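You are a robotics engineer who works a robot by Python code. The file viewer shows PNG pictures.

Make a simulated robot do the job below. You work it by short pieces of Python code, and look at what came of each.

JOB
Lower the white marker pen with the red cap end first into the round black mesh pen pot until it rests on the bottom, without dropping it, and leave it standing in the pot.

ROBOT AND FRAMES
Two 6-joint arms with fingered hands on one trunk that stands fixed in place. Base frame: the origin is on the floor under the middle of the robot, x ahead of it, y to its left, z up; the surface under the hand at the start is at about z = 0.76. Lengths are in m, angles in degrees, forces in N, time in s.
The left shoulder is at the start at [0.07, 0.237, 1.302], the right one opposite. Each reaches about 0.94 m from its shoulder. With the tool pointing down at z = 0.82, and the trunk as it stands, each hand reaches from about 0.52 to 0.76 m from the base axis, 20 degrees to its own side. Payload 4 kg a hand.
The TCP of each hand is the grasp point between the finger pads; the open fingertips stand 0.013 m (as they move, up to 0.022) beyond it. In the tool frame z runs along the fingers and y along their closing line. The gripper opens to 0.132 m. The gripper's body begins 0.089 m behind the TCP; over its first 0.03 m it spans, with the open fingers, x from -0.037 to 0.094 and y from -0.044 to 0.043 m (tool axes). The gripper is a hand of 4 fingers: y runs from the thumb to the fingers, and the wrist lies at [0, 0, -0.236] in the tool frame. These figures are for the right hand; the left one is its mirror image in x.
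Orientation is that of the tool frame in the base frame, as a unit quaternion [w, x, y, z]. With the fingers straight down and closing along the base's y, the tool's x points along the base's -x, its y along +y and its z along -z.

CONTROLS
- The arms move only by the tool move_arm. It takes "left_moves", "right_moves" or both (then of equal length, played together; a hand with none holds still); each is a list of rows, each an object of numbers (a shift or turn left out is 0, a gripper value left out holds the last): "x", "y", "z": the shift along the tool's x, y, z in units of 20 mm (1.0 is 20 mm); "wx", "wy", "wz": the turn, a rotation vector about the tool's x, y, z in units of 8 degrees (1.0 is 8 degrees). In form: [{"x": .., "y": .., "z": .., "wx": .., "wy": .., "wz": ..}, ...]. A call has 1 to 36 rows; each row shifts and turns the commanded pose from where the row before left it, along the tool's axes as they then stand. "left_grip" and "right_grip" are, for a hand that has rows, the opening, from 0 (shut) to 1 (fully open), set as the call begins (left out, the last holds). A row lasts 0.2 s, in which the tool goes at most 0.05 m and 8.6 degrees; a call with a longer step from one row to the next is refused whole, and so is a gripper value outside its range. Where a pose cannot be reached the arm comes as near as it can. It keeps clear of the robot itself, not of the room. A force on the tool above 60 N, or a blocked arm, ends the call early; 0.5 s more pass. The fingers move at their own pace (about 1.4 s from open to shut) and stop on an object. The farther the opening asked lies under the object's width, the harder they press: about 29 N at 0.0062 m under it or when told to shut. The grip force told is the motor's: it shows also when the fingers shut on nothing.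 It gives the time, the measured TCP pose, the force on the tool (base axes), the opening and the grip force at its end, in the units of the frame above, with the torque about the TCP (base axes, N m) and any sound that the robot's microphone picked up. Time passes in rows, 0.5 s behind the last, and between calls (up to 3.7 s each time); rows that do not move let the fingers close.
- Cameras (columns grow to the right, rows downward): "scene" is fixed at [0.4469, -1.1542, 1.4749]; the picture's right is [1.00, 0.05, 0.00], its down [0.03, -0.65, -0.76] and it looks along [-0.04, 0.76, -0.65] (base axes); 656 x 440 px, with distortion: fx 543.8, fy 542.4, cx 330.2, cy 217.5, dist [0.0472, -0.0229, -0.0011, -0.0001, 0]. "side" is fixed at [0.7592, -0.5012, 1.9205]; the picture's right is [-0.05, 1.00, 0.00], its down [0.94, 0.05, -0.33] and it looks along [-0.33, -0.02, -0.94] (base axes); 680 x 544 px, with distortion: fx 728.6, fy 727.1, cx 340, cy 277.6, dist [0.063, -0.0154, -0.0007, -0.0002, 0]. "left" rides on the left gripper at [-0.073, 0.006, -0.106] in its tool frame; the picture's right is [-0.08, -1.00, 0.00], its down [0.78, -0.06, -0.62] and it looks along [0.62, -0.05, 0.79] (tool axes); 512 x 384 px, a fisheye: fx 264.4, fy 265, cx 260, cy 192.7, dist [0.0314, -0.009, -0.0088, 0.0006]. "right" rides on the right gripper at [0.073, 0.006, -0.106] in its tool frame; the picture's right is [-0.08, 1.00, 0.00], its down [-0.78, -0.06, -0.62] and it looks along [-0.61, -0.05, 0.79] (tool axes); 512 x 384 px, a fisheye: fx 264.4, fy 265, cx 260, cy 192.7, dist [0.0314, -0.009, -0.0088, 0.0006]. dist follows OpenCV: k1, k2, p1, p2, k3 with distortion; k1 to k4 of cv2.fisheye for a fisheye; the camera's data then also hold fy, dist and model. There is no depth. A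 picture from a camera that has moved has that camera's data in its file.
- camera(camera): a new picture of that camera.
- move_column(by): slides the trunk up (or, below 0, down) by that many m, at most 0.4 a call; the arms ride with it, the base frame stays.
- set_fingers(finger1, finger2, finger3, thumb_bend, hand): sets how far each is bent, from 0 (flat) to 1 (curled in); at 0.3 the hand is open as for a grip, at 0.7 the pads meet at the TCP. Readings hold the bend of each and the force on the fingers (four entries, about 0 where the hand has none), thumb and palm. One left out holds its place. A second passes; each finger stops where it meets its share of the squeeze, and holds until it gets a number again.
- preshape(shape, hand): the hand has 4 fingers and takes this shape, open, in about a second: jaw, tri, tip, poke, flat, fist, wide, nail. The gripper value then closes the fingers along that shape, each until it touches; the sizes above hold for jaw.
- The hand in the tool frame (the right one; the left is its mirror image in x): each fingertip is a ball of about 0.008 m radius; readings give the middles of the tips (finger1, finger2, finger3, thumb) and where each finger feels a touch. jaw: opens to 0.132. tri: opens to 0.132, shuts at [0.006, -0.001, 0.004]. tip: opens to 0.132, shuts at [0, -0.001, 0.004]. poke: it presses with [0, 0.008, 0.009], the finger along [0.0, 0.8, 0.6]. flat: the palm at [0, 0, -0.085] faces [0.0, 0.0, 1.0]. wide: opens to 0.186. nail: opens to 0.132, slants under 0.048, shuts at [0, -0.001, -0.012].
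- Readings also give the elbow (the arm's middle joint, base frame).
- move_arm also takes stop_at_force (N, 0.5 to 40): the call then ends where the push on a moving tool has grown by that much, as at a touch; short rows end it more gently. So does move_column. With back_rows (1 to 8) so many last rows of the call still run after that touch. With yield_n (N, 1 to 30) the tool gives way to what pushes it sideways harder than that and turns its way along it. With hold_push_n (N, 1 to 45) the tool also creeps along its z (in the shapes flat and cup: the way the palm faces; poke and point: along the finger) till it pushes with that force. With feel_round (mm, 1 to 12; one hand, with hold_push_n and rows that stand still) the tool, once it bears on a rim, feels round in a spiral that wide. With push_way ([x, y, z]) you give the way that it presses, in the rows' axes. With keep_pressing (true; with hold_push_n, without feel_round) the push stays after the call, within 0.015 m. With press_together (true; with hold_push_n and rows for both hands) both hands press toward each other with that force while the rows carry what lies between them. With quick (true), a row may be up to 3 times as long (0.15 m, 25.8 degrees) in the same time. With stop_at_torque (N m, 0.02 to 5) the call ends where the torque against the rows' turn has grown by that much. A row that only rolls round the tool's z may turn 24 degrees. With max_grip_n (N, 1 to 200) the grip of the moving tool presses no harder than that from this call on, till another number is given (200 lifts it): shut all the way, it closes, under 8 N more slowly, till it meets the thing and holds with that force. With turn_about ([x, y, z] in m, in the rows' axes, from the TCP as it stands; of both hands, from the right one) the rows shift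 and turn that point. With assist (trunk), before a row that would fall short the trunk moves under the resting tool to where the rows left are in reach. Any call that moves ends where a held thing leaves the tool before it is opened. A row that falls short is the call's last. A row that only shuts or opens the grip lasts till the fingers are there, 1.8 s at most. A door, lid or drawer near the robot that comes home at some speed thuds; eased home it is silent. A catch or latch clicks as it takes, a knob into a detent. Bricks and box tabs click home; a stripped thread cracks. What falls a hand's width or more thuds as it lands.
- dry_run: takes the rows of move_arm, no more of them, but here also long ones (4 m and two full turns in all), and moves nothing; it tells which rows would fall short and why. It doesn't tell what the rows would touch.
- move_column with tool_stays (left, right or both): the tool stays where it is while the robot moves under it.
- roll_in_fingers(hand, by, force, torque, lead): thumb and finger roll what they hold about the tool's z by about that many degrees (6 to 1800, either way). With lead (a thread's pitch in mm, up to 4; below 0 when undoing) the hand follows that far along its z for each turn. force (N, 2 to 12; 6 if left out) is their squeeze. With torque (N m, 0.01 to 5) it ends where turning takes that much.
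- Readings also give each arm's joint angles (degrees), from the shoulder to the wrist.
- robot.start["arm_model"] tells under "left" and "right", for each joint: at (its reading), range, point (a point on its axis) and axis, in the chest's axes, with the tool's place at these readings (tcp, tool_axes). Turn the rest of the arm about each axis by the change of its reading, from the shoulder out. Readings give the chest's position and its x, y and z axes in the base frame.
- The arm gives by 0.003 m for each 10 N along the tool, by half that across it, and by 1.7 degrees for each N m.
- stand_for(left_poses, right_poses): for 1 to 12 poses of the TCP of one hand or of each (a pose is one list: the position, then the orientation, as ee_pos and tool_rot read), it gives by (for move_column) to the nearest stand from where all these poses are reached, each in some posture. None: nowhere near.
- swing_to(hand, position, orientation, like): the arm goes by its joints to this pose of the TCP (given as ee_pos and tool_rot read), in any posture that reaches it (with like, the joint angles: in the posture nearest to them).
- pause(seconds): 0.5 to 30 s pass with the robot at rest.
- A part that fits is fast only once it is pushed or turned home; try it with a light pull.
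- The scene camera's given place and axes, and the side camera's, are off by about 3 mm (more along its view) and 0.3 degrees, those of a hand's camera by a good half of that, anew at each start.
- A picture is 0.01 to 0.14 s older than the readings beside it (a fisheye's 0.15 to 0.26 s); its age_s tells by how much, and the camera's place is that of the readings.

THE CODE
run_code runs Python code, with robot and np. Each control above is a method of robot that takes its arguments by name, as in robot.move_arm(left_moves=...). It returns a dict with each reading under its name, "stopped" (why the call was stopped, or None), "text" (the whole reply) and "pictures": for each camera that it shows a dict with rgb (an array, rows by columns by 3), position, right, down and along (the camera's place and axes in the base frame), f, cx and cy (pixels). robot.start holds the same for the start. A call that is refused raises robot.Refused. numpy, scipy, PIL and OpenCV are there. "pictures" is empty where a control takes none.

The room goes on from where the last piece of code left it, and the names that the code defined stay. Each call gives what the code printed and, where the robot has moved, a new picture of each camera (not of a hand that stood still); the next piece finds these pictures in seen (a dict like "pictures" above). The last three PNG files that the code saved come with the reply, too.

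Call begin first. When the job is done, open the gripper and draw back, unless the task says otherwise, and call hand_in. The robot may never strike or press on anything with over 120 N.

Request:
begin()

```text
The code runs in /workdir/runs/start0.
clock: 0.0
left_ee_pos: [0.6993, 0.2359, 0.8785]
left_tool_rot: [0.0, 0.0, 1.0, -0.001]
left_ft_force: [-0.2, -0.9, -0.2]
left_ft_torque: [0.02, 0.02, -0.01]
left_opening: 0.1319
left_finger_force: 0.1
left_shape: jaw
left_bend: [0.3, 0.3, 0.3, 0.3]
left_finger forces: [0.0, 0.0, 0.0, 0.0, 0.0, 0.0]
left_fingertips: [[-0.0233, 0.0733, 0.0047], [-0.0005, 0.074, 0.0049], [0.0226, 0.0745, 0.0046], [-0.0003, -0.0756, 0.0041]]
left_joint angles: [48.0, 0.0, 0.0, 52.4, 0.0, -100.4, 90.0]
left_elbow: [0.3563, 0.2367, 1.0858]
right_ee_pos: [0.3904, -0.4344, 1.1594]
right_tool_rot: [0.0, 0.0, 1.0, 0.001]
right_ft_force: [-0.9, -0.3, 0.1]
right_ft_torque: [-0.03, 0.02, 0.01]
right_opening: 0.1321
right_finger_force: 0.1
right_shape: jaw
right_bend: [0.3, 0.3, 0.3, 0.3]
right_finger forces: [0.1, 0.0, 0.0, 0.0, 0.1, 0.0]
right_fingertips: [[0.0227, 0.0742, 0.0057], [0.0004, 0.0738, 0.0056], [-0.0231, 0.0743, 0.0049], [-0.0001, -0.0744, 0.005]]
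right_joint angles: [15.7, 91.4, 0.0, 123.3, -80.1, 102.3, 124.2]
right_elbow: [0.099, -0.598, 1.3173]
trunk travel left (down, up): [-0.784, 0.156]
chest position: [0.0001, 0.0001, 1.3015]
chest axes: [[1.0, 0.0002, -0.0003], [-0.0002, 1.0, 0.0001], [0.0003, -0.0001, 1.0]]
at 0 s; pictures: scene, right, left, side
```

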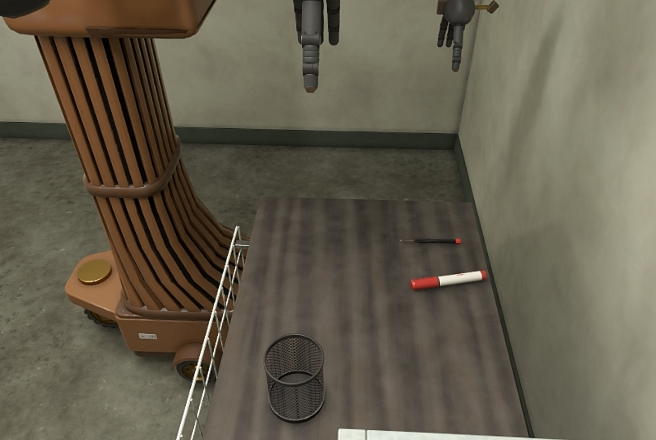

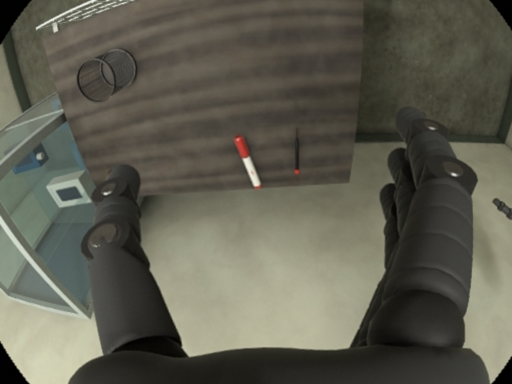

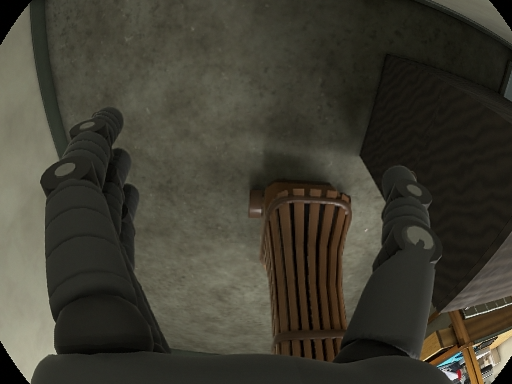

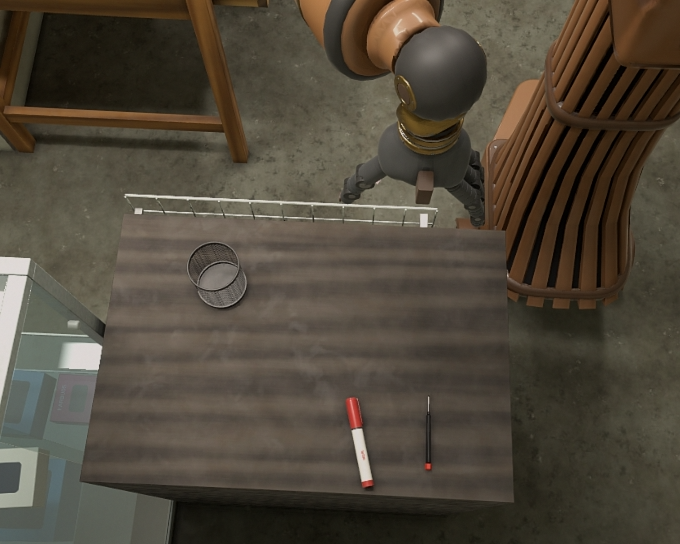

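```python
import numpy as np, cv2
from PIL import Image
st=robot.start
print(st.keys())
for k,v in st['pictures'].items():
    print(k,{a:b for a,b in v.items() if a!='rgb'})
print(st['arm_model'])
def crop(p,box,s,name):
    im=Image.fromarray(p['rgb']).crop(box)
    im=im.resize((im.width*s,im.height*s),Image.LANCZOS); im.save(name)
P=st['pictures']
crop(P['side'],(320,380,460,500),7,'a.png')
crop(P['scene'],(390,220,510,310),8,'b.png')
crop(P['side'],(170,225,270,325),8,'c.png')
```

```text
dict_keys(['stopped', 'text', 'clock', 'left_ee_pos', 'left_tool_rot', 'left_ft_force', 'left_ft_torque', 'left_opening', 'left_finger_force', 'left_shape', 'left_bend', 'left_finger forces', 'left_fingertips', 'left_joint angles', 'left_elbow', 'right_ee_pos', 'right_tool_rot', 'right_ft_force', 'right_ft_torque', 'right_opening', 'right_finger_force', 'right_shape', 'right_bend', 'right_finger forces', 'right_fingertips', 'right_joint angles', 'right_elbow', 'trunk travel left (down, up)', 'chest position', 'chest axes', 'pictures', 'arm_model'])
scene {'position': array([ 0.4469, -1.1542,  1.4749]), 'right': array([0.9988, 0.0486, 0.    ]), 'down': array([ 0.0315, -0.6473, -0.7616]), 'along': array([-0.0371,  0.7607, -0.6481]), 'f': 543.8, 'cx': 330.2, 'cy': 217.5, 'fy': 542.4, 'dist': array([ 0.0472, -0.0229, -0.0011, -0.0001,  0.    ]), 'model': 'radial', 'age_s': 0.123}
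right {'position': array([ 0.318 , -0.4269,  1.2668]), 'right': array([7.71e-02, 9.97e-01, 4.00e-04]), 'down': array([ 0.7853, -0.061 ,  0.616 ]), 'along': array([ 0.6143, -0.0471, -0.7877]), 'f': 264.4, 'cx': 260.0, 'cy': 192.7, 'fy': 265.0, 'dist': array([ 0.0314, -0.009 , -0.0088,  0.0006]), 'model': 'fisheye', 'age_s': 0.195}
left {'position': array([0.7741, 0.2451, 0.9857]), 'right': array([ 7.840e-02, -9.969e-01,  7.000e-04]), 'down': array([-0.7851, -0.0613,  0.6163]), 'along': array([-0.6144, -0.0488, -0.7875]), 'f': 264.4, 'cx': 260.0, 'cy': 192.7, 'fy': 265.0, 'dist': array([ 0.0314, -0.009 , -0.0088,  0.0006]), 'model': 'fisheye', 'age_s': 0.211}
side {'position': array([ 0.7592, -0.5012,  1.9205]), 'right': array([-0.0496,  0.9988,  0.    ]), 'down': array([ 0.9435,  0.0468, -0.3282]), 'along': array([-0.3278, -0.0163, -0.9446]), 'f': 728.6, 'cx': 340.0, 'cy': 277.6, 'fy': 727.1, 'dist': array([ 0.063 , -0.0154, -0.0007, -0.0002,  0.    ]), 'model': 'radial', 'age_s': 0.128}
{'left': {'at': [47.97, 0.0, 0.0, 52.44, -0.01, -100.41, 89.99], 'range': [[-66.0, 170.0], [-23.0, 147.0], [0.0, 0.0], [2.0, 144.0], [-164.0, 164.0], [-115.0, 115.0], [-172.0, 172.0]], 'point': [[0.0696, 0.1639, 0.0003], [0.0696, 0.2368, 0.0003], [0.1495, 0.2368, -0.0717], [0.3568, 0.2368, -0.2164], [0.47, 0.2368, -0.2274], [0.6984, 0.2368, -0.1853], [0.6984, 0.2368, -0.2403]], 'axis': [[0.0, -1.0, 0.0001], [0.6693, 0.0001, 0.743], [0.0, 0.0, 0.0], [0.0, -1.0, 0.0001], [-0.9835, 0.0, -0.1809], [0.0, -1.0, -0.0001], [-0.0003, -0.0001, 1.0]], 'slides': [False, False, False, False, False, False, False], 'tcp': [0.6985, 0.2368, -0.4217], 'tool_axes': [[-1.0, 0.0001, -0.0003], [0.0001, 1.0, 0.0001], [0.0003, 0.0001, -1.0]]}, 'right': {'at': [15.67, 91.37, 0.0, 123.29, -80.14, 102.29, 124.16],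 'range': [[-66.0, 170.0], [-23.0, 147.0], [0.0, 0.0], [2.0, 144.0], [-164.0, 164.0], [-115.0, 115.0], [-172.0, 172.0]], 'point': [[0.0696, -0.1637, 0.0003], [0.0696, -0.2366, 0.0003], [0.0689, -0.3441, 0.0028], [0.0974, -0.5949, 0.0171], [0.2021, -0.5611, 0.0456], [0.3898, -0.4336, 0.0952], [0.3899, -0.4336, 0.0402]], 'axis': [[0.0, -1.0, 0.0001], [-0.9628, 0.0, -0.2704], [0.0, 0.0, 0.0], [-0.2703, 0.0241, 0.9625], [0.8083, 0.5487, 0.2133], [-0.5616, 0.8274, -0.0005], [0.0006, -0.0002, -1.0]], 'slides': [False, False, False, False, False, False, False], 'tcp': [0.39, -0.4337, -0.1412], 'tool_axes': [[-1.0, 0.0, -0.0006], [0.0, 1.0, -0.0002], [0.0006, -0.0002, -1.0]]}}
at 0 s; pictures: a.png, b.png, c.png
```

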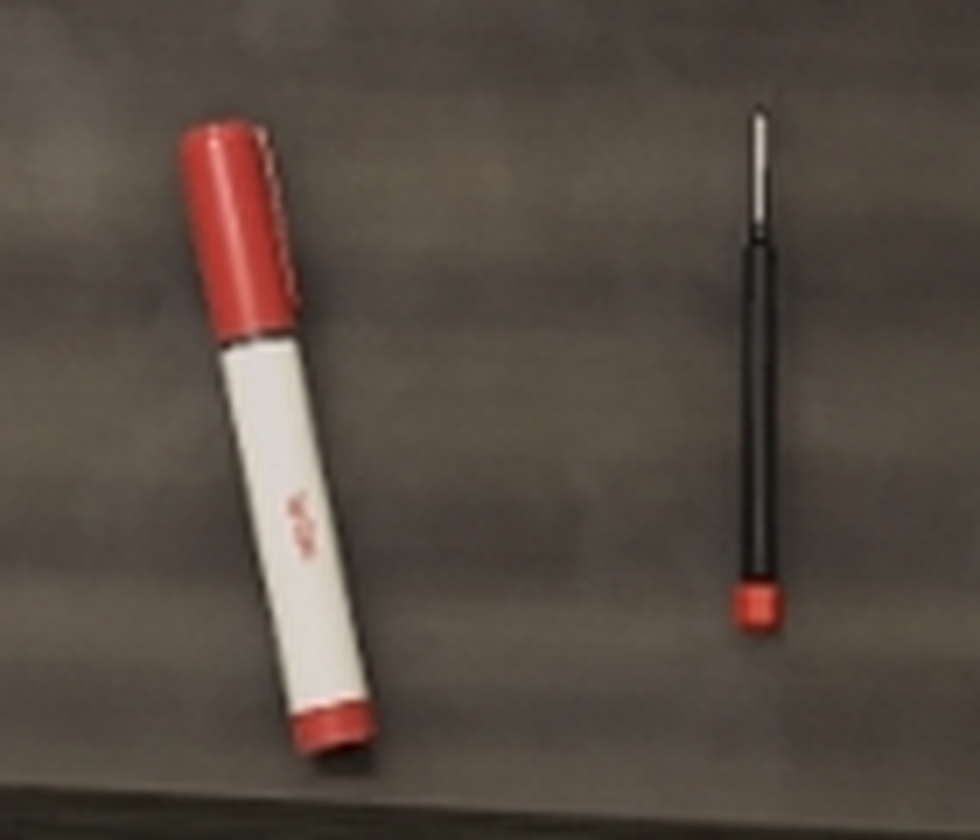

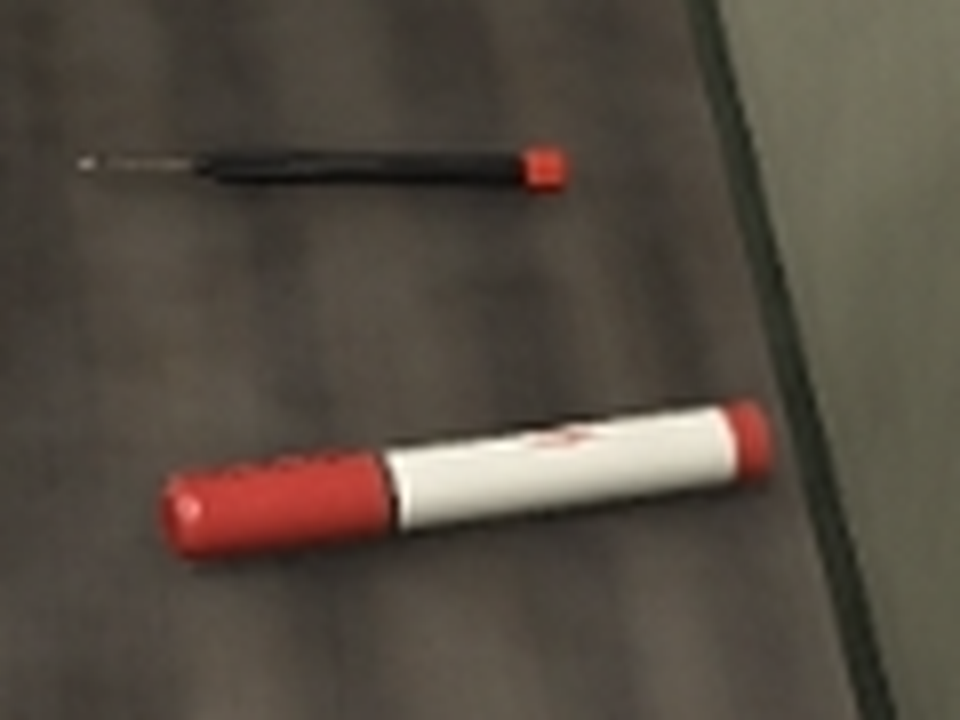

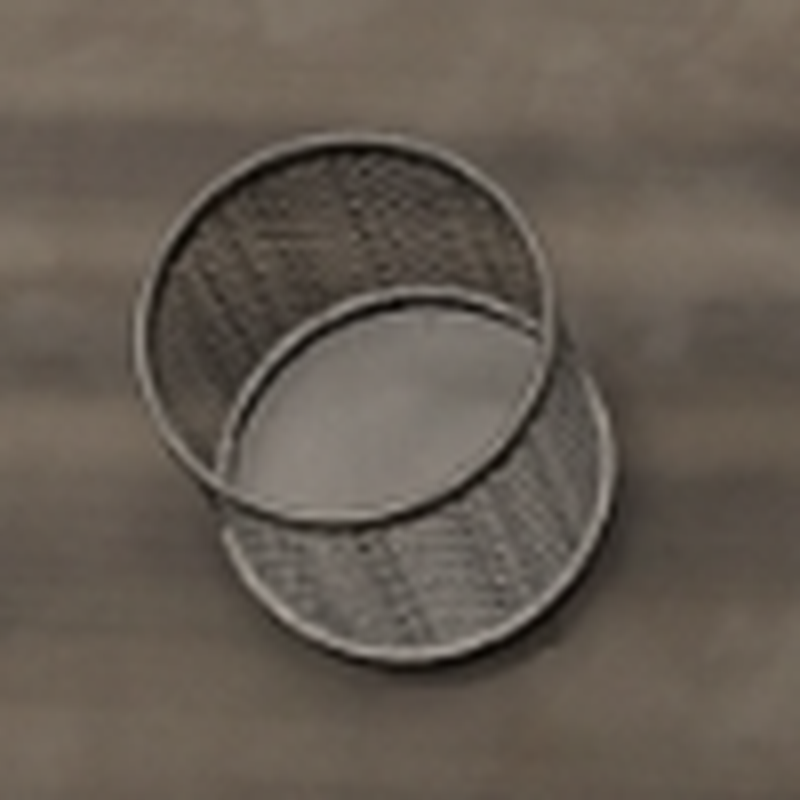

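```python
from scipy.spatial.transform import Rotation as Rot
from scipy.optimize import least_squares
np.set_printoptions(precision=4,suppress=True)
def KD(p):
    K=np.array([[p['f'],0,p['cx']],[0,p['fy'],p['cy']],[0,0,1.]]); return K,np.array(p['dist'],float)
def RC(p):
    R=np.array([p['right'],p['down'],p['along']],float)
    u,s,vt=np.linalg.svd(R); return u@vt
def ray(p,uv):
    K,D=KD(p); a=np.array([[uv]],float)
    n=(cv2.fisheye.undistortPoints(a,K,D) if p['model']=='fisheye' else cv2.undistortPoints(a,K,D)).ravel()
    d=RC(p).T@np.array([n[0],n[1],1.]); return np.array(p['position'],float),d/np.linalg.norm(d)
def proj(p,X):
    X=np.atleast_2d(np.array(X,float)); K,D=KD(p)
    c=(X-p['position'])@RC(p).T
    if p['model']=='fisheye':
        r=np.hypot(c[:,0],c[:,1]); th=np.arctan2(r,c[:,2])
        td=th*(1+D[0]*th**2+D[1]*th**4+D[2]*th**6+D[3]*th**8)
        return np.stack([K[0,0]*td*c[:,0]/r+K[0,2],K[1,1]*td*c[:,1]/r+K[1,2]],1)
    return cv2.projectPoints(c.reshape(-1,1,3),np.zeros(3),np.zeros(3),K,D)[0].reshape(-1,2)
def tri(obs):
    A=np.zeros((3,3));b=np.zeros(3);rs=[]
    for p,uv in obs:
        o,d=ray(p,uv);M=np.eye(3)-np.outer(d,d);A+=M;b+=M@o;rs.append((o,d))
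    X=np.linalg.solve(A,b)
    return X,[float(np.linalg.norm(np.cross(X-o,d))) for o,d in rs]
def onz(p,uv,z):
    o,d=ray(p,uv); return o+d*(z-o[2])/d[2]
def cp(x,y,box,s): return (box[0]+(x+.5)/s-.5,box[1]+(y+.5)/s-.5)
bs=(320,380);bc=(390,220)
print('cap end',tri([(P['side'],cp(218,125,bs,7)),(P['scene'],cp(172,517,bc,8))]))
print('cap joint',tri([(P['side'],cp(259,340,bs,7)),(P['scene'],cp(388,490,bc,8))]))
print('plug joint',tri([(P['side'],cp(331,712,bs,7)),(P['scene'],cp(728,442,bc,8))]))
print('plug end',tri([(P['side'],cp(337,748,bs,7)),(P['scene'],cp(768,437,bc,8))]))
print('sd cap',tri([(P['side'],cp(757,605,bs,7)),(P['scene'],cp(545,168,bc,8))]))
print('sd tip',tri([(P['side'],cp(760,108,bs,7)),(P['scene'],cp(80,163,bc,8))]))
crop(P['scene'],(245,320,345,430),8,'a.png')
crop(P['right'],(60,30,160,120),8,'b.png')
crop(P['right'],(215,115,325,200),8,'c.png')
```

```text
cap end (array([ 0.5579, -0.494 ,  0.7633]), [0.0005809212892839314, 0.0005809212892840539])
cap joint (array([ 0.6058, -0.4828,  0.7629]), [0.0001508275589417681, 0.00015082755894188537])
plug joint (array([ 0.6841, -0.4635,  0.7618]), [0.0008737375190616396, 0.0008737375190617379])
plug end (array([ 0.6922, -0.4622,  0.7629]), [0.00017163696947970698, 0.00017163696947992832])
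sd cap (array([ 0.6562, -0.3704,  0.7582]), [0.0010111724169127366, 0.0010111724169128077])
sd tip (array([ 0.5453, -0.37  ,  0.7542]), [0.0014254924539331085, 0.0014254924539331645])
at 0 s; pictures: a.png, b.png, c.png
```

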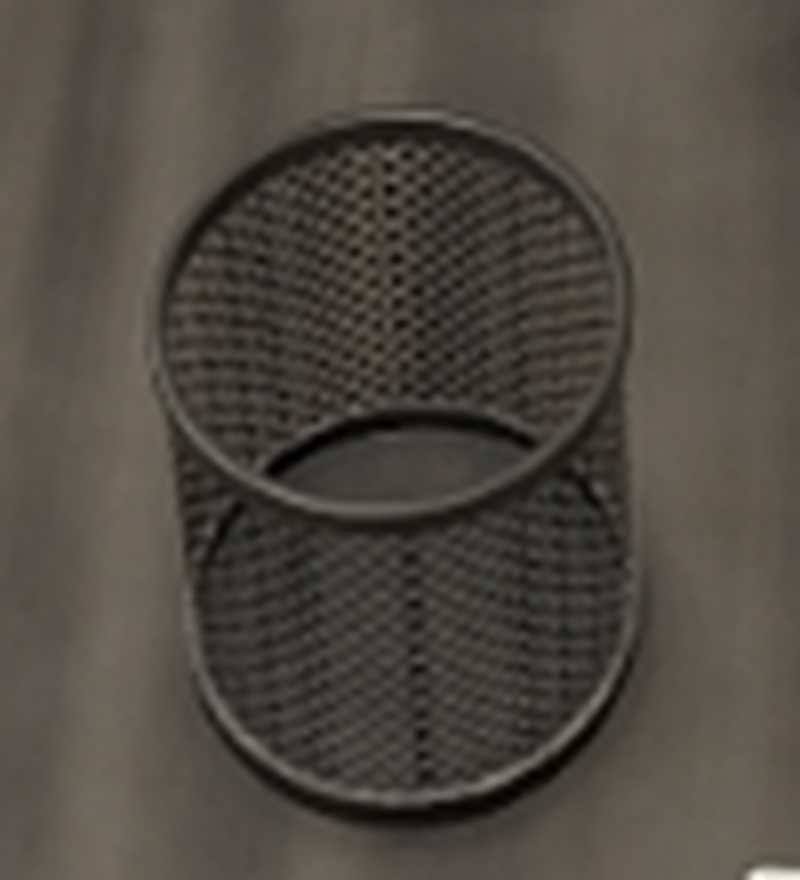

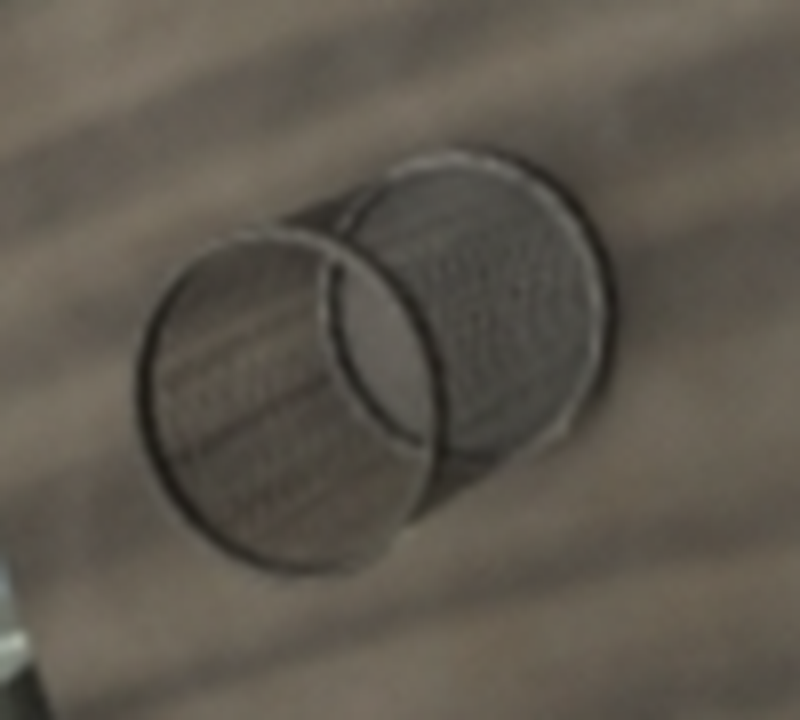

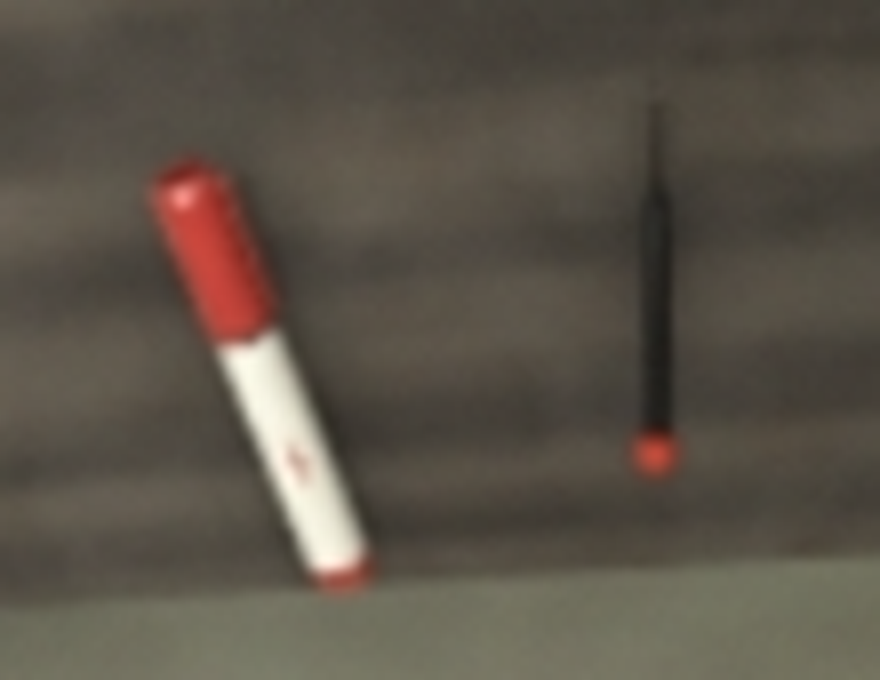

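```python
def fitcirc(obs,x0):
    def res(x):
        r=[]
        for p,pts in obs:
            for uv in pts:
                X=onz(p,uv,x[2]); r.append(np.hypot(X[0]-x[0],X[1]-x[1])-x[3])
        return np.array(r)
    s=least_squares(res,x0); return s.x,np.abs(s.fun).max()
b1=(170,225);b2=(245,320);b3=(60,30)
rim=[(P['side'],[cp(x,y,b1,8) for x,y in [(350,137),(141,340),(550,330),(335,523),(200,195),(495,190),(490,465),(200,475)]]),
(P['scene'],[cp(x,y,b2,8) for x,y in [(400,116),(157,330),(624,300),(375,514),(230,175),(560,170),(555,455),(230,468)]]),
(P['right'],[cp(x,y,b3,8) for x,y in [(270,234),(145,390),(440,420),(310,570),(385,285),(200,520)]])]
print(fitcirc(rim,[.39,-.73,.85,.04]))
print(fitcirc(rim[:2],[.39,-.73,.85,.04]))
bot=[(P['side'],[cp(x,y,b1,8) for x,y in [(420,293),(222,470),(610,470),(405,655),(290,335),(555,595),(275,605)]]),
(P['scene'],[cp(x,y,b2,8) for x,y in [(420,413),(192,610),(633,595),(400,802),(260,755),(565,740)]]),
(P['right'],[cp(x,y,b3,8) for x,y in [(455,160),(328,300),(600,310),(560,205),(560,430)]])]
print(fitcirc(bot,[.39,-.73,.76,.04]))
print(fitcirc(bot[:2],[.39,-.73,.76,.04]))
for uv in [(125,213),(505,231),(513,501),(81,482)]: print('table',onz(P['side'],uv,0.753))
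print('corner',tri([(P['side'],(505,231)),(P['scene'],(259,198))]),tri([(P['side'],(513,501)),(P['scene'],(471,202)),(P['right'],(350,182))]))
print('rail',tri([(P['side'],(436,209)),(P['scene'],(237,227))]))
print('cab',tri([(P['side'],(29,259)),(P['scene'],(339,430))]))
Image.fromarray(P['side']['rgb']).resize((1360,1088),Image.LANCZOS).save('a.png')
Image.fromarray(P['scene']['rgb']).resize((1312,880),Image.LANCZOS).save('b.png')
Image.fromarray(P['right']['rgb']).resize((1280,960),Image.LANCZOS).save('c.png')
```

```text
(array([ 0.376 , -0.7181,  0.8495,  0.0398]), np.float64(0.002677204174413181))
(array([ 0.377 , -0.7186,  0.8509,  0.04  ]), np.float64(0.0016606732521402406))
(array([ 0.3762, -0.7188,  0.762 ,  0.0403]), np.float64(0.001614748768945698))
(array([ 0.3768, -0.7187,  0.762 ,  0.0402]), np.float64(0.001167525039123908))
table [ 0.2536 -0.9008  0.753 ]
table [ 0.2546 -0.2406  0.753 ]
table [ 0.7012 -0.2406  0.753 ]
table [ 0.705  -0.9004  0.753 ]
corner (array([ 0.249 , -0.2381,  0.743 ]), [0.001175996902991497, 0.001175996902991637]) (array([ 0.7015, -0.237 ,  0.7513]), [0.003199681959516151, 0.001749061953654817, 0.004670146634985991])
rail (array([ 0.225 , -0.3615,  0.7673]), [8.136591300275702e-05, 8.136591300258406e-05])
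cab (array([ 0.4443, -0.9169,  1.0333]), [0.0016131831258521315, 0.0016131831258522137])
at 0 s; pictures: a.png, b.png, c.png
```

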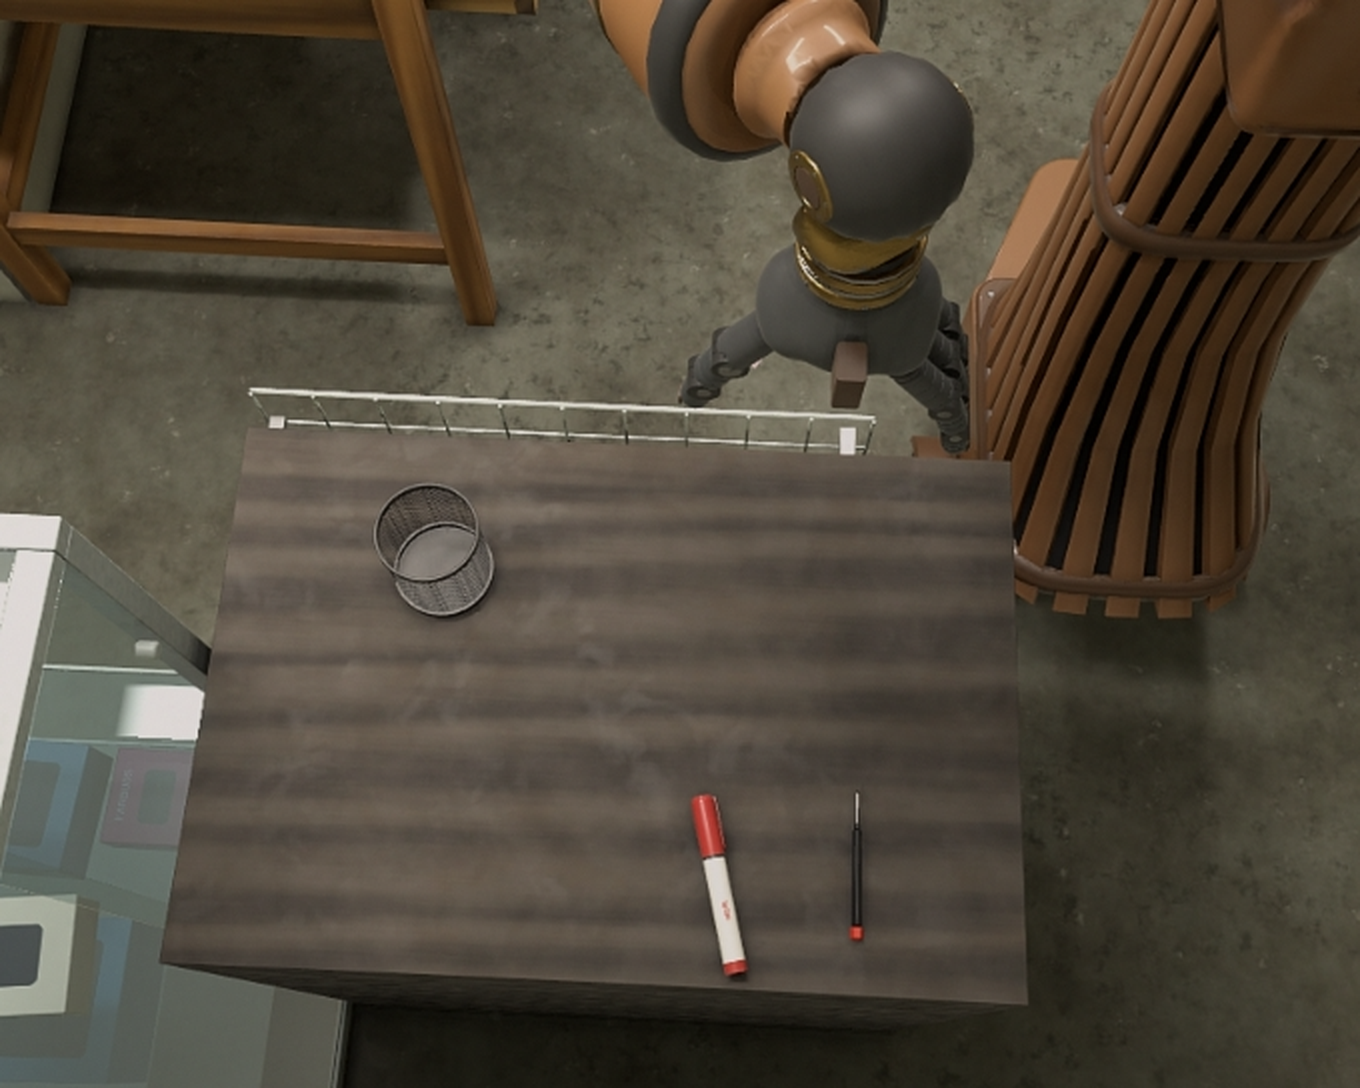

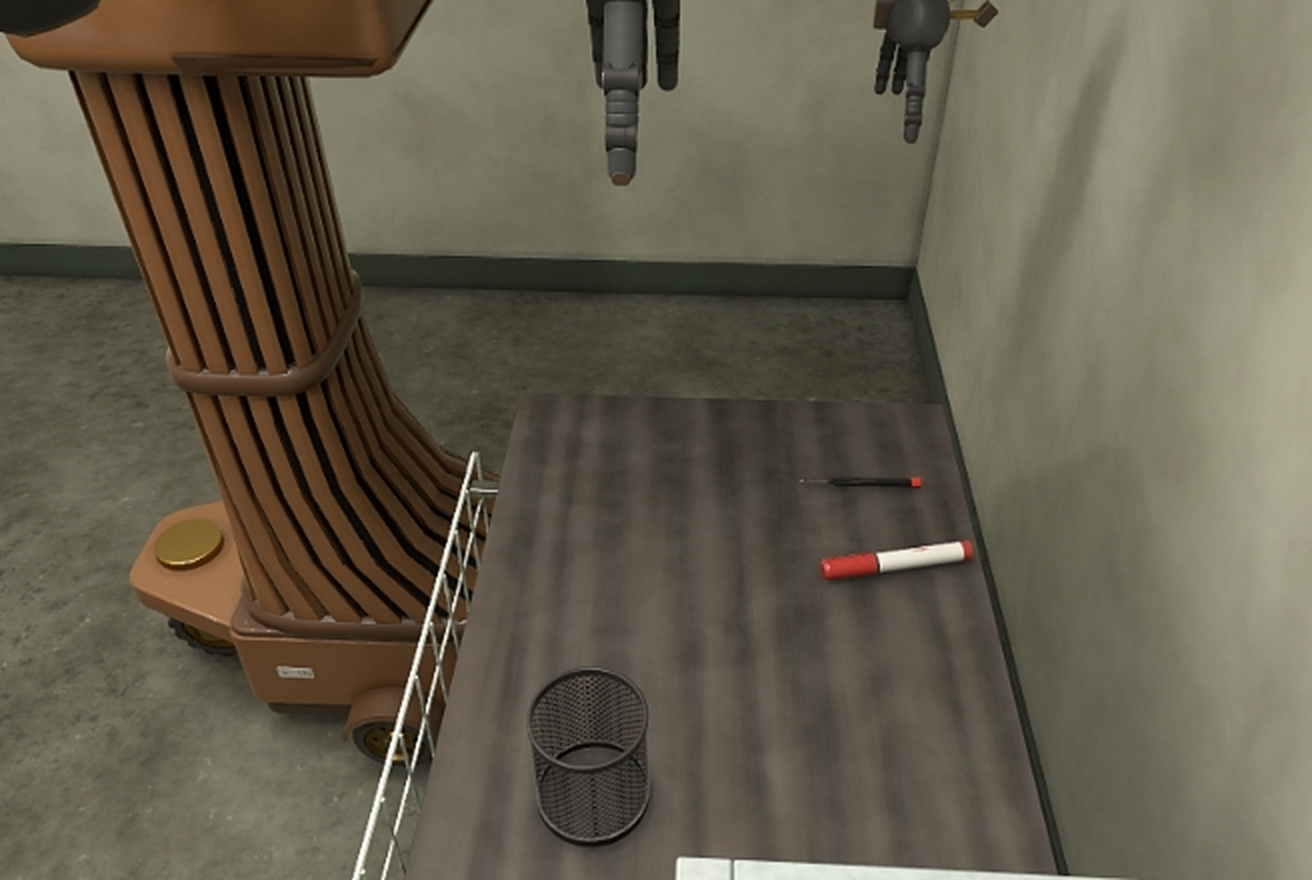

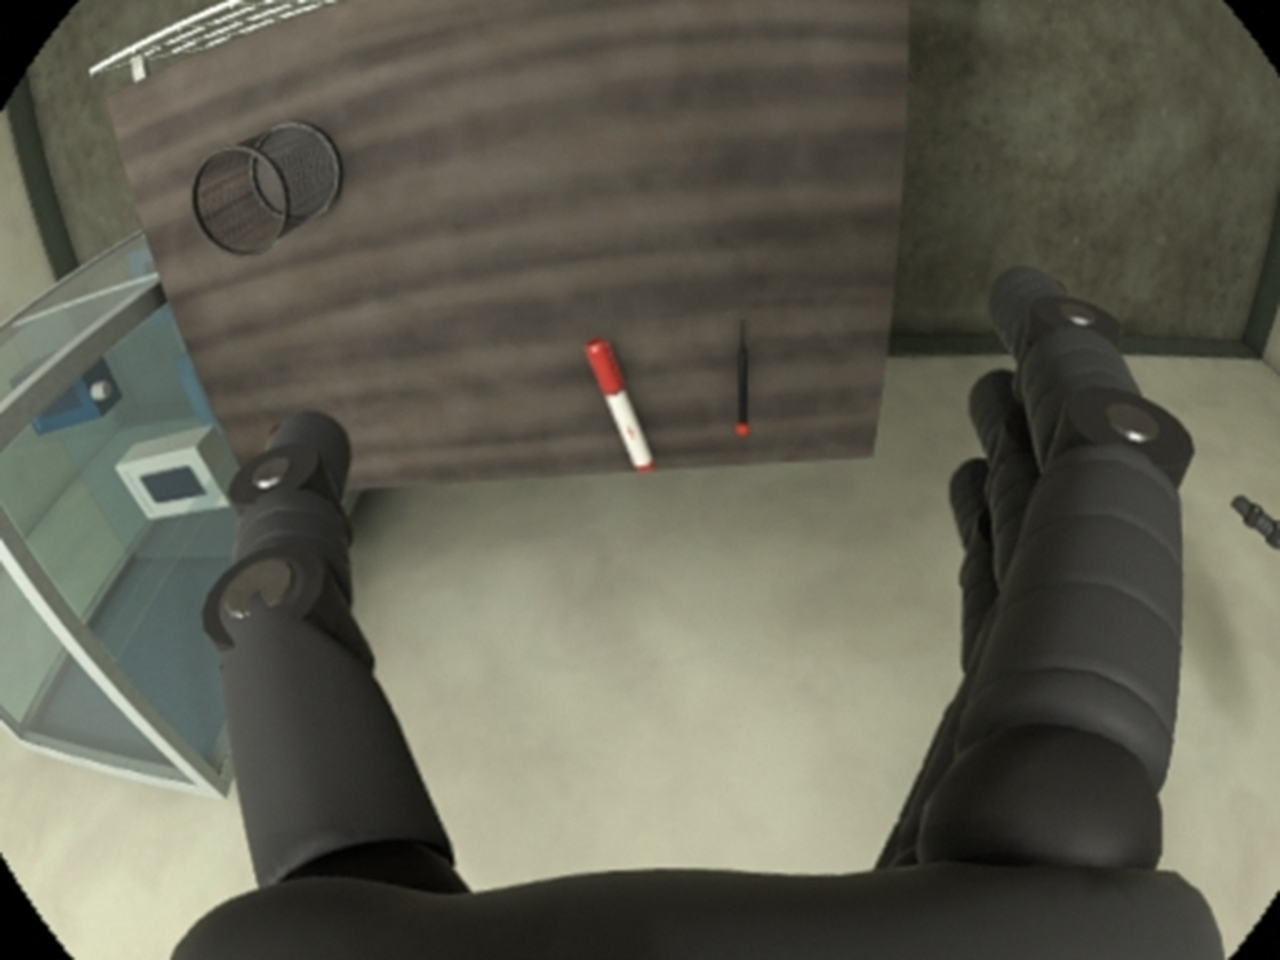

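```python
AM=st['arm_model']['right']
q0=np.array(AM['at']);rng=np.array(AM['range']);pts=np.array(AM['point']);axs=np.array(AM['axis'])
def fk(q,chz=1.3015,full=False):
    R=np.eye(3);t=np.zeros(3);J=[]
    for i in range(7):
        J.append(R@pts[i]+t+[0,0,chz])
        if i==2: continue
        a=axs[i]/np.linalg.norm(axs[i]);Ri=Rot.from_rotvec(a*np.radians(q[i]-q0[i])).as_matrix()
        t=t+R@(pts[i]-Ri@pts[i]);R=R@Ri
    p=R@np.array(AM['tcp'])+t+[0,0,chz];Rt=R@np.array(AM['tool_axes']).T
    return (p,Rt,np.array(J)) if full else (p,Rt)
idx=[0,1,3,4,5,6]
def ik(p,R,chz,seed):
    def res(x):
        q=np.zeros(7);q[idx]=x;pp,RR=fk(q,chz)
        return np.r_[(pp-p)*5,Rot.from_matrix(RR@R.T).as_rotvec()]
    s=least_squares(res,np.clip(np.array(seed,float)[idx],rng[idx,0]+.01,rng[idx,1]-.01),bounds=(rng[idx,0],rng[idx,1]))
    q=np.zeros(7);q[idx]=s.x;return q,np.linalg.norm(s.fun)
def allik(p,R,chz,n=14):
    out=[];rs=np.random.RandomState(0)
    for k in range(n):
        q,e=ik(p,R,chz,rs.uniform(rng[:,0],rng[:,1]))
        if e<2e-3 and not any(np.abs(q-o).max()<2 for o in out): out.append(q)
    return out
def Rzx(z,x):
    z=np.array(z,float);z/=np.linalg.norm(z);x=np.array(x,float);x=x-z*(x@z);x/=np.linalg.norm(x);return np.stack([x,np.cross(z,x),z],1)
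cap=np.array([.5579,-.494,.763]);plug=np.array([.6922,-.4622,.763]);u=(cap-plug)/np.linalg.norm(cap-plug)
print(u,np.linalg.norm(cap-plug))
g=plug+u*.02
for chz in [1.3,1.2,1.1]:
  for sgn in [1,-1]:
    for tilt in [0,10]:
        z=np.array([0,0,-1])*np.cos(np.radians(tilt))+u*np.sin(np.radians(tilt))
        print(chz,sgn,tilt,[np.round(q) for q in allik(g,Rzx(z,u*sgn),chz)])
pot=np.array([.3765,-.7185])
for chz in [1.3,1.2]:
  for sgn in [1,-1]:
    for az in [-45,-70,-90]:
        pit=np.radians(20);a=np.radians(az)
        z=np.array([np.cos(a)*np.cos(pit),np.sin(a)*np.cos(pit),-np.sin(pit)])
        S=allik(np.r_[pot,.87],Rzx(z,[0,0,-sgn]),chz)
        print(chz,sgn,az,[(np.round(q),np.round(fk(q,chz,True)[2][3],2)) for q in S])
for uv in [(460,147),(490,260)]: print(onz(P['scene'],uv,0))
```

```text
[-0.9731 -0.2304  0.    ] 0.13801351383107388
1.3 1 0 []
1.3 1 10 []
1.3 -1 0 []
1.3 -1 10 []
1.2 1 0 [array([  50.,   21.,    0.,   42.,   14.,  -94., -119.])]
1.2 1 10 []
1.2 -1 0 [array([ 50.,  21.,   0.,  42.,  14., -94.,  61.])]
1.2 -1 10 []
1.1 1 0 [array([  53.,   23.,    0.,   53.,   14., -108., -118.])]
1.1 1 10 [array([  63.,   20.,    0.,   34.,    4., -107., -121.])]
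1.1 -1 0 [array([  53.,   23.,    0.,   53.,   15., -108.,   62.])]
1.1 -1 10 [array([  63.,   20.,    0.,   34.,    4., -107.,   59.])]
1.3 1 -45 [(array([-56.,  77.,   0., 100., -36., -56.,  51.]), array([ 0.02, -0.59,  1.23])), (array([ -56.,   77.,    0.,  100.,  144.,   56., -129.]), array([ 0.02, -0.59,  1.23]))]
1.3 1 -70 [(array([-30.,  55.,   0., 100., -24., -72.,  19.]), array([-0.  , -0.53,  1.11])), (array([ -30.,   55.,    0.,  100.,  156.,   72., -160.]), array([-0.  , -0.53,  1.11]))]
1.3 1 -90 [(array([-12.,  43.,   0.,  92., -27., -87.,  11.]), array([ 0.05, -0.48,  1.04])), (array([ -12.,   43.,    0.,   92.,  153.,   87., -169.]), array([ 0.05, -0.48,  1.04]))]
1.3 -1 -45 [(array([ -56.,   77.,    0.,  100.,  -36.,  -56., -129.]), array([ 0.02, -0.59,  1.23])), (array([-56.,  78.,   0., 100., 144.,  56.,  51.]), array([ 0.02, -0.59,  1.23]))]
1.3 -1 -70 [(array([-30.,  55.,   0., 100., 156.,  72.,  20.]), array([-0.  , -0.53,  1.11])), (array([ -30.,   55.,    0.,  100.,  -24.,  -72., -160.]), array([-0.  , -0.53,  1.11]))]
1.3 -1 -90 [(array([-12.,  43.,   0.,  92., 153.,  87.,  11.]), array([ 0.05, -0.48,  1.04])), (array([ -12.,   43.,    0.,   92.,  -27.,  -87., -169.]), array([ 0.05, -0.48,  1.04]))]
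1.2 1 -45 []
1.2 1 -70 []
1.2 1 -90 [(array([-60., 119.,   0., 106.,  37., -85.,  69.]), array([ 0.24, -0.55,  1.26])), (array([-18.,  61.,   0., 106., -10., -99.,  14.]), array([ 0.05, -0.55,  1.03])), (array([ -60.,  119.,    0.,  106., -143.,   85., -111.]), array([ 0.24, -0.55,  1.26]))]
1.2 -1 -45 []
1.2 -1 -70 []
1.2 -1 -90 [(array([ -60.,  119.,    0.,  106., -143.,   85.,   69.]), array([ 0.24, -0.55,  1.26])), (array([ -18.,   61.,    0.,  106.,  -10.,  -99., -166.]), array([ 0.05, -0.55,  1.03]))]
[0.9741 1.1435 0.    ]
[0.9842 0.3556 0.    ]
at 0 s; pictures: none, as the robot has not moved
```

```python
def quat(R):
    x,y,z,w=Rot.from_matrix(R).as_quat(); return [float(w),float(x),float(y),float(z)]
def Rq(q): return Rot.from_quat([q[1],q[2],q[3],q[0]]).as_matrix()
last=st
def show(r,keys=('clock','right_ee_pos','right_tool_rot','right_ft_force','right_ft_torque','right_opening','right_finger_force','right_bend','right_finger forces','right_fingertips','right_joint angles','right_elbow','chest position')):
    global last
    last=r
    print('stopped:',r['stopped'])
    for k in keys: print('  ',k,r.get(k))
Rg=Rzx([0,0,-1],u)
pt=np.array([.53,-.48,1.03])
S=allik(pt,Rg,1.3015);print(S)
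like=[s for s in S if s[5]<0][0]
try:
    r=robot.swing_to(hand='right',position=pt.tolist(),orientation=quat(Rg),like=like.tolist());last=r;print(r['text'])
except robot.Refused as e: print('refused',e)
```

```text
[]
Traceback (most recent call last):
  File "code5", line 14, in <module>
    like=[s for s in S if s[5]<0][0]
         ~~~~~~~~~~~~~~~~~~~~~~~~^^^
IndexError: list index out of range
at 0 s; pictures: none, as the robot has not moved
```

```python
def Rtilt(t):
    z=np.array([0,0,-1])*np.cos(np.radians(t))-u*np.sin(np.radians(t)); return Rzx(z,u)
for p_,t in [((.53,-.48,1.03),20),((.58,-.48,1.03),30),((.6,-.48,1.03),45),((.6,-.48,.95),0),((.6,-.48,.95),15)]:
    print(p_,t,[np.round(q) for q in allik(np.array(p_),Rtilt(t),1.3015)])
for chz in [1.24,1.2,1.16]:
  for z in [.763,.8,.85,.9]:
    print(chz,z,[np.round(q) for q in allik(np.r_[g[:2],z],Rg,chz,6)])
```

```text
(0.53, -0.48, 1.03) 20 [array([  10.,   66.,    0.,  107., -111.,   87.,   93.]), array([ 10.,  66.,   0., 107.,  69., -87., -87.])]
(0.58, -0.48, 1.03) 30 [array([  13.,   61.,    0.,  103., -115.,   79.,   89.]), array([ 13.,  61.,   0., 103.,  65., -79., -91.])]
(0.6, -0.48, 1.03) 45 [array([  -1.,   71.,    0.,  105., -110.,   49.,   91.]), array([ -1.,  70.,   0., 105.,  70., -49., -89.]), array([-31., 109.,   0., 105., -97.,  11., 109.])]
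(0.6, -0.48, 0.95) 0 [array([  37.,   31.,    0.,   75., -154.,  114.,   68.]), array([  37.,   30.,    0.,   75.,   26., -114., -112.])]
(0.6, -0.48, 0.95) 15 [array([  26.,   39.,    0.,   87., -138.,   99.,   76.]), array([  26.,   39.,    0.,   87.,   42.,  -99., -104.])]
1.24 0.763 [array([  51.,   20.,    0.,   33.,   13.,  -86., -120.])]
1.24 0.8 [array([  50.,   21.,    0.,   41.,   14.,  -93., -119.])]
1.24 0.85 [array([  50.,   22.,    0.,   49.,   14., -101., -118.])]
1.24 0.9 [array([  52.,   23.,    0.,   53.,   15., -107., -118.])]
1.2 0.763 [array([  50.,   21.,    0.,   42.,   14.,  -94., -119.])]
1.2 0.8 [array([  50.,   22.,    0.,   47.,   14.,  -99., -118.])]
1.2 0.85 [array([  52.,   23.,    0.,   52.,   14., -106., -118.])]
1.2 0.9 []
1.16 0.763 [array([  50.,   22.,    0.,   48.,   14., -100., -118.])]
1.16 0.8 [array([  51.,   23.,    0.,   52.,   14., -105., -118.])]
1.16 0.85 []
1.16 0.9 []
at 0 s; pictures: none, as the robot has not moved
```

```python
try:
    r=robot.swing_to(hand='right',position=[.58,-.48,1.03],orientation=quat(Rtilt(30)),like=[13,61,0,103,65,-79,-91]);last=r;print(r['text'])
except robot.Refused as e: print('refused',e)
```

```text
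clock: 7.0
left_ee_pos: [0.6992, 0.236, 0.8786]
left_tool_rot: [0.0, 0.0, 1.0, -0.001]
left_ft_force: [0.1, 0.2, -0.5]
left_ft_torque: [-0.01, -0.02, -0.01]
left_opening: 0.1319
left_finger_force: 0.0
left_shape: jaw
left_bend: [0.3, 0.3, 0.3, 0.3]
left_finger forces: [0.0, 0.0, 0.1, 0.1, 0.1, 0.0]
left_fingertips: [[-0.0233, 0.0733, 0.0047], [-0.0005, 0.074, 0.0049], [0.0226, 0.0745, 0.0046], [-0.0003, -0.0756, 0.0041]]
left_joint angles: [48.0, 0.0, 0.0, 52.4, 0.0, -100.5, 90.0]
left_elbow: [0.3563, 0.2367, 1.0858]
right_ee_pos: [0.5792, -0.4792, 1.0294]
right_tool_rot: [0.257, -0.11, 0.96, 0.031]
right_ft_force: [-0.4, -0.3, 0.0]
right_ft_torque: [0.03, 0.03, 0.02]
right_opening: 0.1321
right_finger_force: 0.1
right_shape: jaw
right_bend: [0.3, 0.3, 0.3, 0.3]
right_finger forces: [0.0, 0.1, 0.0, 0.1, 0.0, 0.0]
right_fingertips: [[0.0227, 0.0742, 0.0057], [0.0004, 0.0738, 0.0056], [-0.0231, 0.0743, 0.0049], [-0.0001, -0.0744, 0.005]]
right_joint angles: [12.6, 60.8, 0.0, 103.3, 64.9, -78.8, -90.9]
right_elbow: [0.1403, -0.5513, 1.1382]
trunk travel left (down, up): [-0.784, 0.156]
chest position: [0.0, 0.0001, 1.3011]
chest axes: [[1.0, 0.0002, -0.0002], [-0.0002, 1.0, 0.0001], [0.0002, -0.0001, 1.0]]
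at 7 s; pictures: scene, right, side
```

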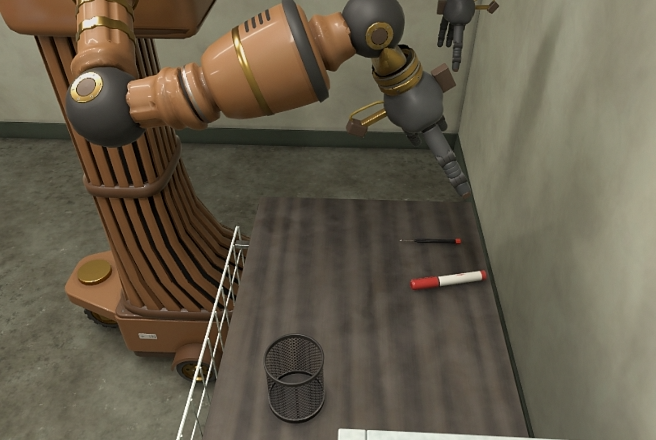

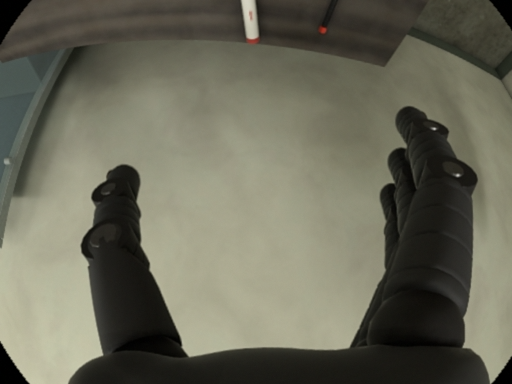

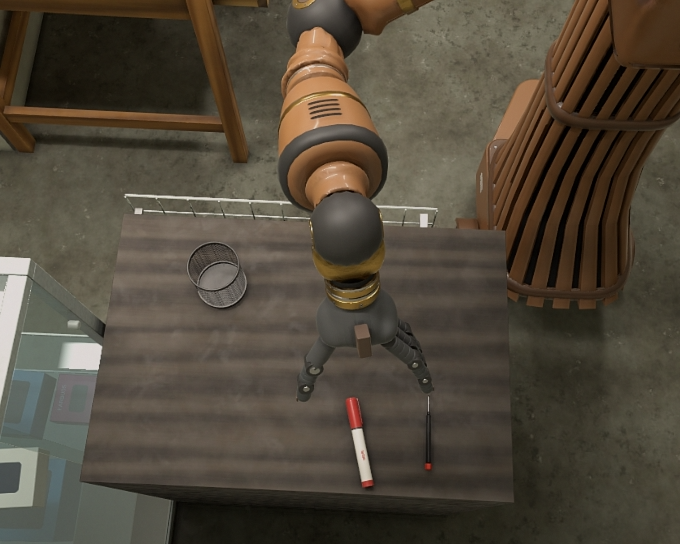

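```python
Z={'x':0,'y':0,'z':0}
ims=[]
for sh in ['tri','tip','nail']:
    r=robot.preshape(shape=sh,hand='right')
    print(sh,'open',r['right_opening'],r['right_bend'],r['right_fingertips'])
    for gv in [.3,.14]:
        r=robot.move_arm(right_moves=[Z]*3,right_grip=gv);last=r
        print(sh,gv,r['right_opening'],r['right_bend'],r['right_fingertips'])
    pc=robot.camera(camera='right')['pictures']['right']['rgb']
    sc=robot.camera(camera='side')['pictures']['side']['rgb'][290:440,280:480]
    sc=cv2.resize(sc,(512,384),interpolation=cv2.INTER_CUBIC)
    ims.append(np.vstack([pc,sc]))
Image.fromarray(np.hstack(ims)).save('a.png')
```

```text
tri open 0.1322 [0.3, 0.3, 0.04, 0.29] [[0.0227, 0.0742, 0.0057], [0.0004, 0.0738, 0.0056], [-0.0235, 0.0994, -0.0088], [-0.0001, -0.076, 0.0042]]
tri 0.3 0.039 [0.58, 0.58, 0.05, 0.58] [[0.0227, 0.0291, 0.0049], [-0.0002, 0.0291, 0.0048], [-0.023, 0.0979, -0.0078], [0.0001, -0.0287, 0.0032]]
tri 0.14 0.0174 [0.64, 0.64, 0.02, 0.65] [[0.0235, 0.0176, 0.0048], [-0.0001, 0.0173, 0.0049], [-0.0234, 0.1012, -0.0111], [0.0005, -0.0194, 0.0044]]
tip open 0.1312 [0.08, 0.31, 0.01, 0.32] [[0.0229, 0.0968, -0.0066], [0.0003, 0.0724, 0.0048], [-0.0226, 0.1036, -0.0124], [-0.0003, -0.0716, 0.0049]]
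tip 0.3 0.0382 [0.03, 0.58, 0.02, 0.58] [[0.0236, 0.1002, -0.0101], [0.0008, 0.027, 0.0048], [-0.0228, 0.1022, -0.0109], [-0.0001, -0.0291, 0.0043]]
tip 0.14 0.0182 [0.01, 0.65, 0.01, 0.64] [[0.0234, 0.1023, -0.0123], [0.0004, 0.0172, 0.0045], [-0.0233, 0.1021, -0.0117], [0.0, -0.0189, 0.0049]]
nail open 0.1321 [0.01, 0.31, 0.01, 0.32] [[0.0234, 0.1023, -0.0123], [-0.0002, 0.0738, 0.006], [-0.0233, 0.1021, -0.0117], [0.0002, -0.0713, 0.0053]]
nail 0.3 0.0393 [0.05, 0.63, 0.01, 0.44] [[0.0233, 0.098, -0.0084], [0.0, 0.0275, -0.0101], [-0.0234, 0.1004, -0.0112], [0.0002, -0.0291, -0.0134]]
nail 0.14 0.017 [0.03, 0.7, 0.02, 0.53] [[0.0229, 0.1003, -0.0102], [-0.0003, 0.0167, -0.0111], [-0.0228, 0.0997, -0.0102], [0.0004, -0.0189, -0.0133]]
at 23 s; pictures: scene, right, side, a.png
```

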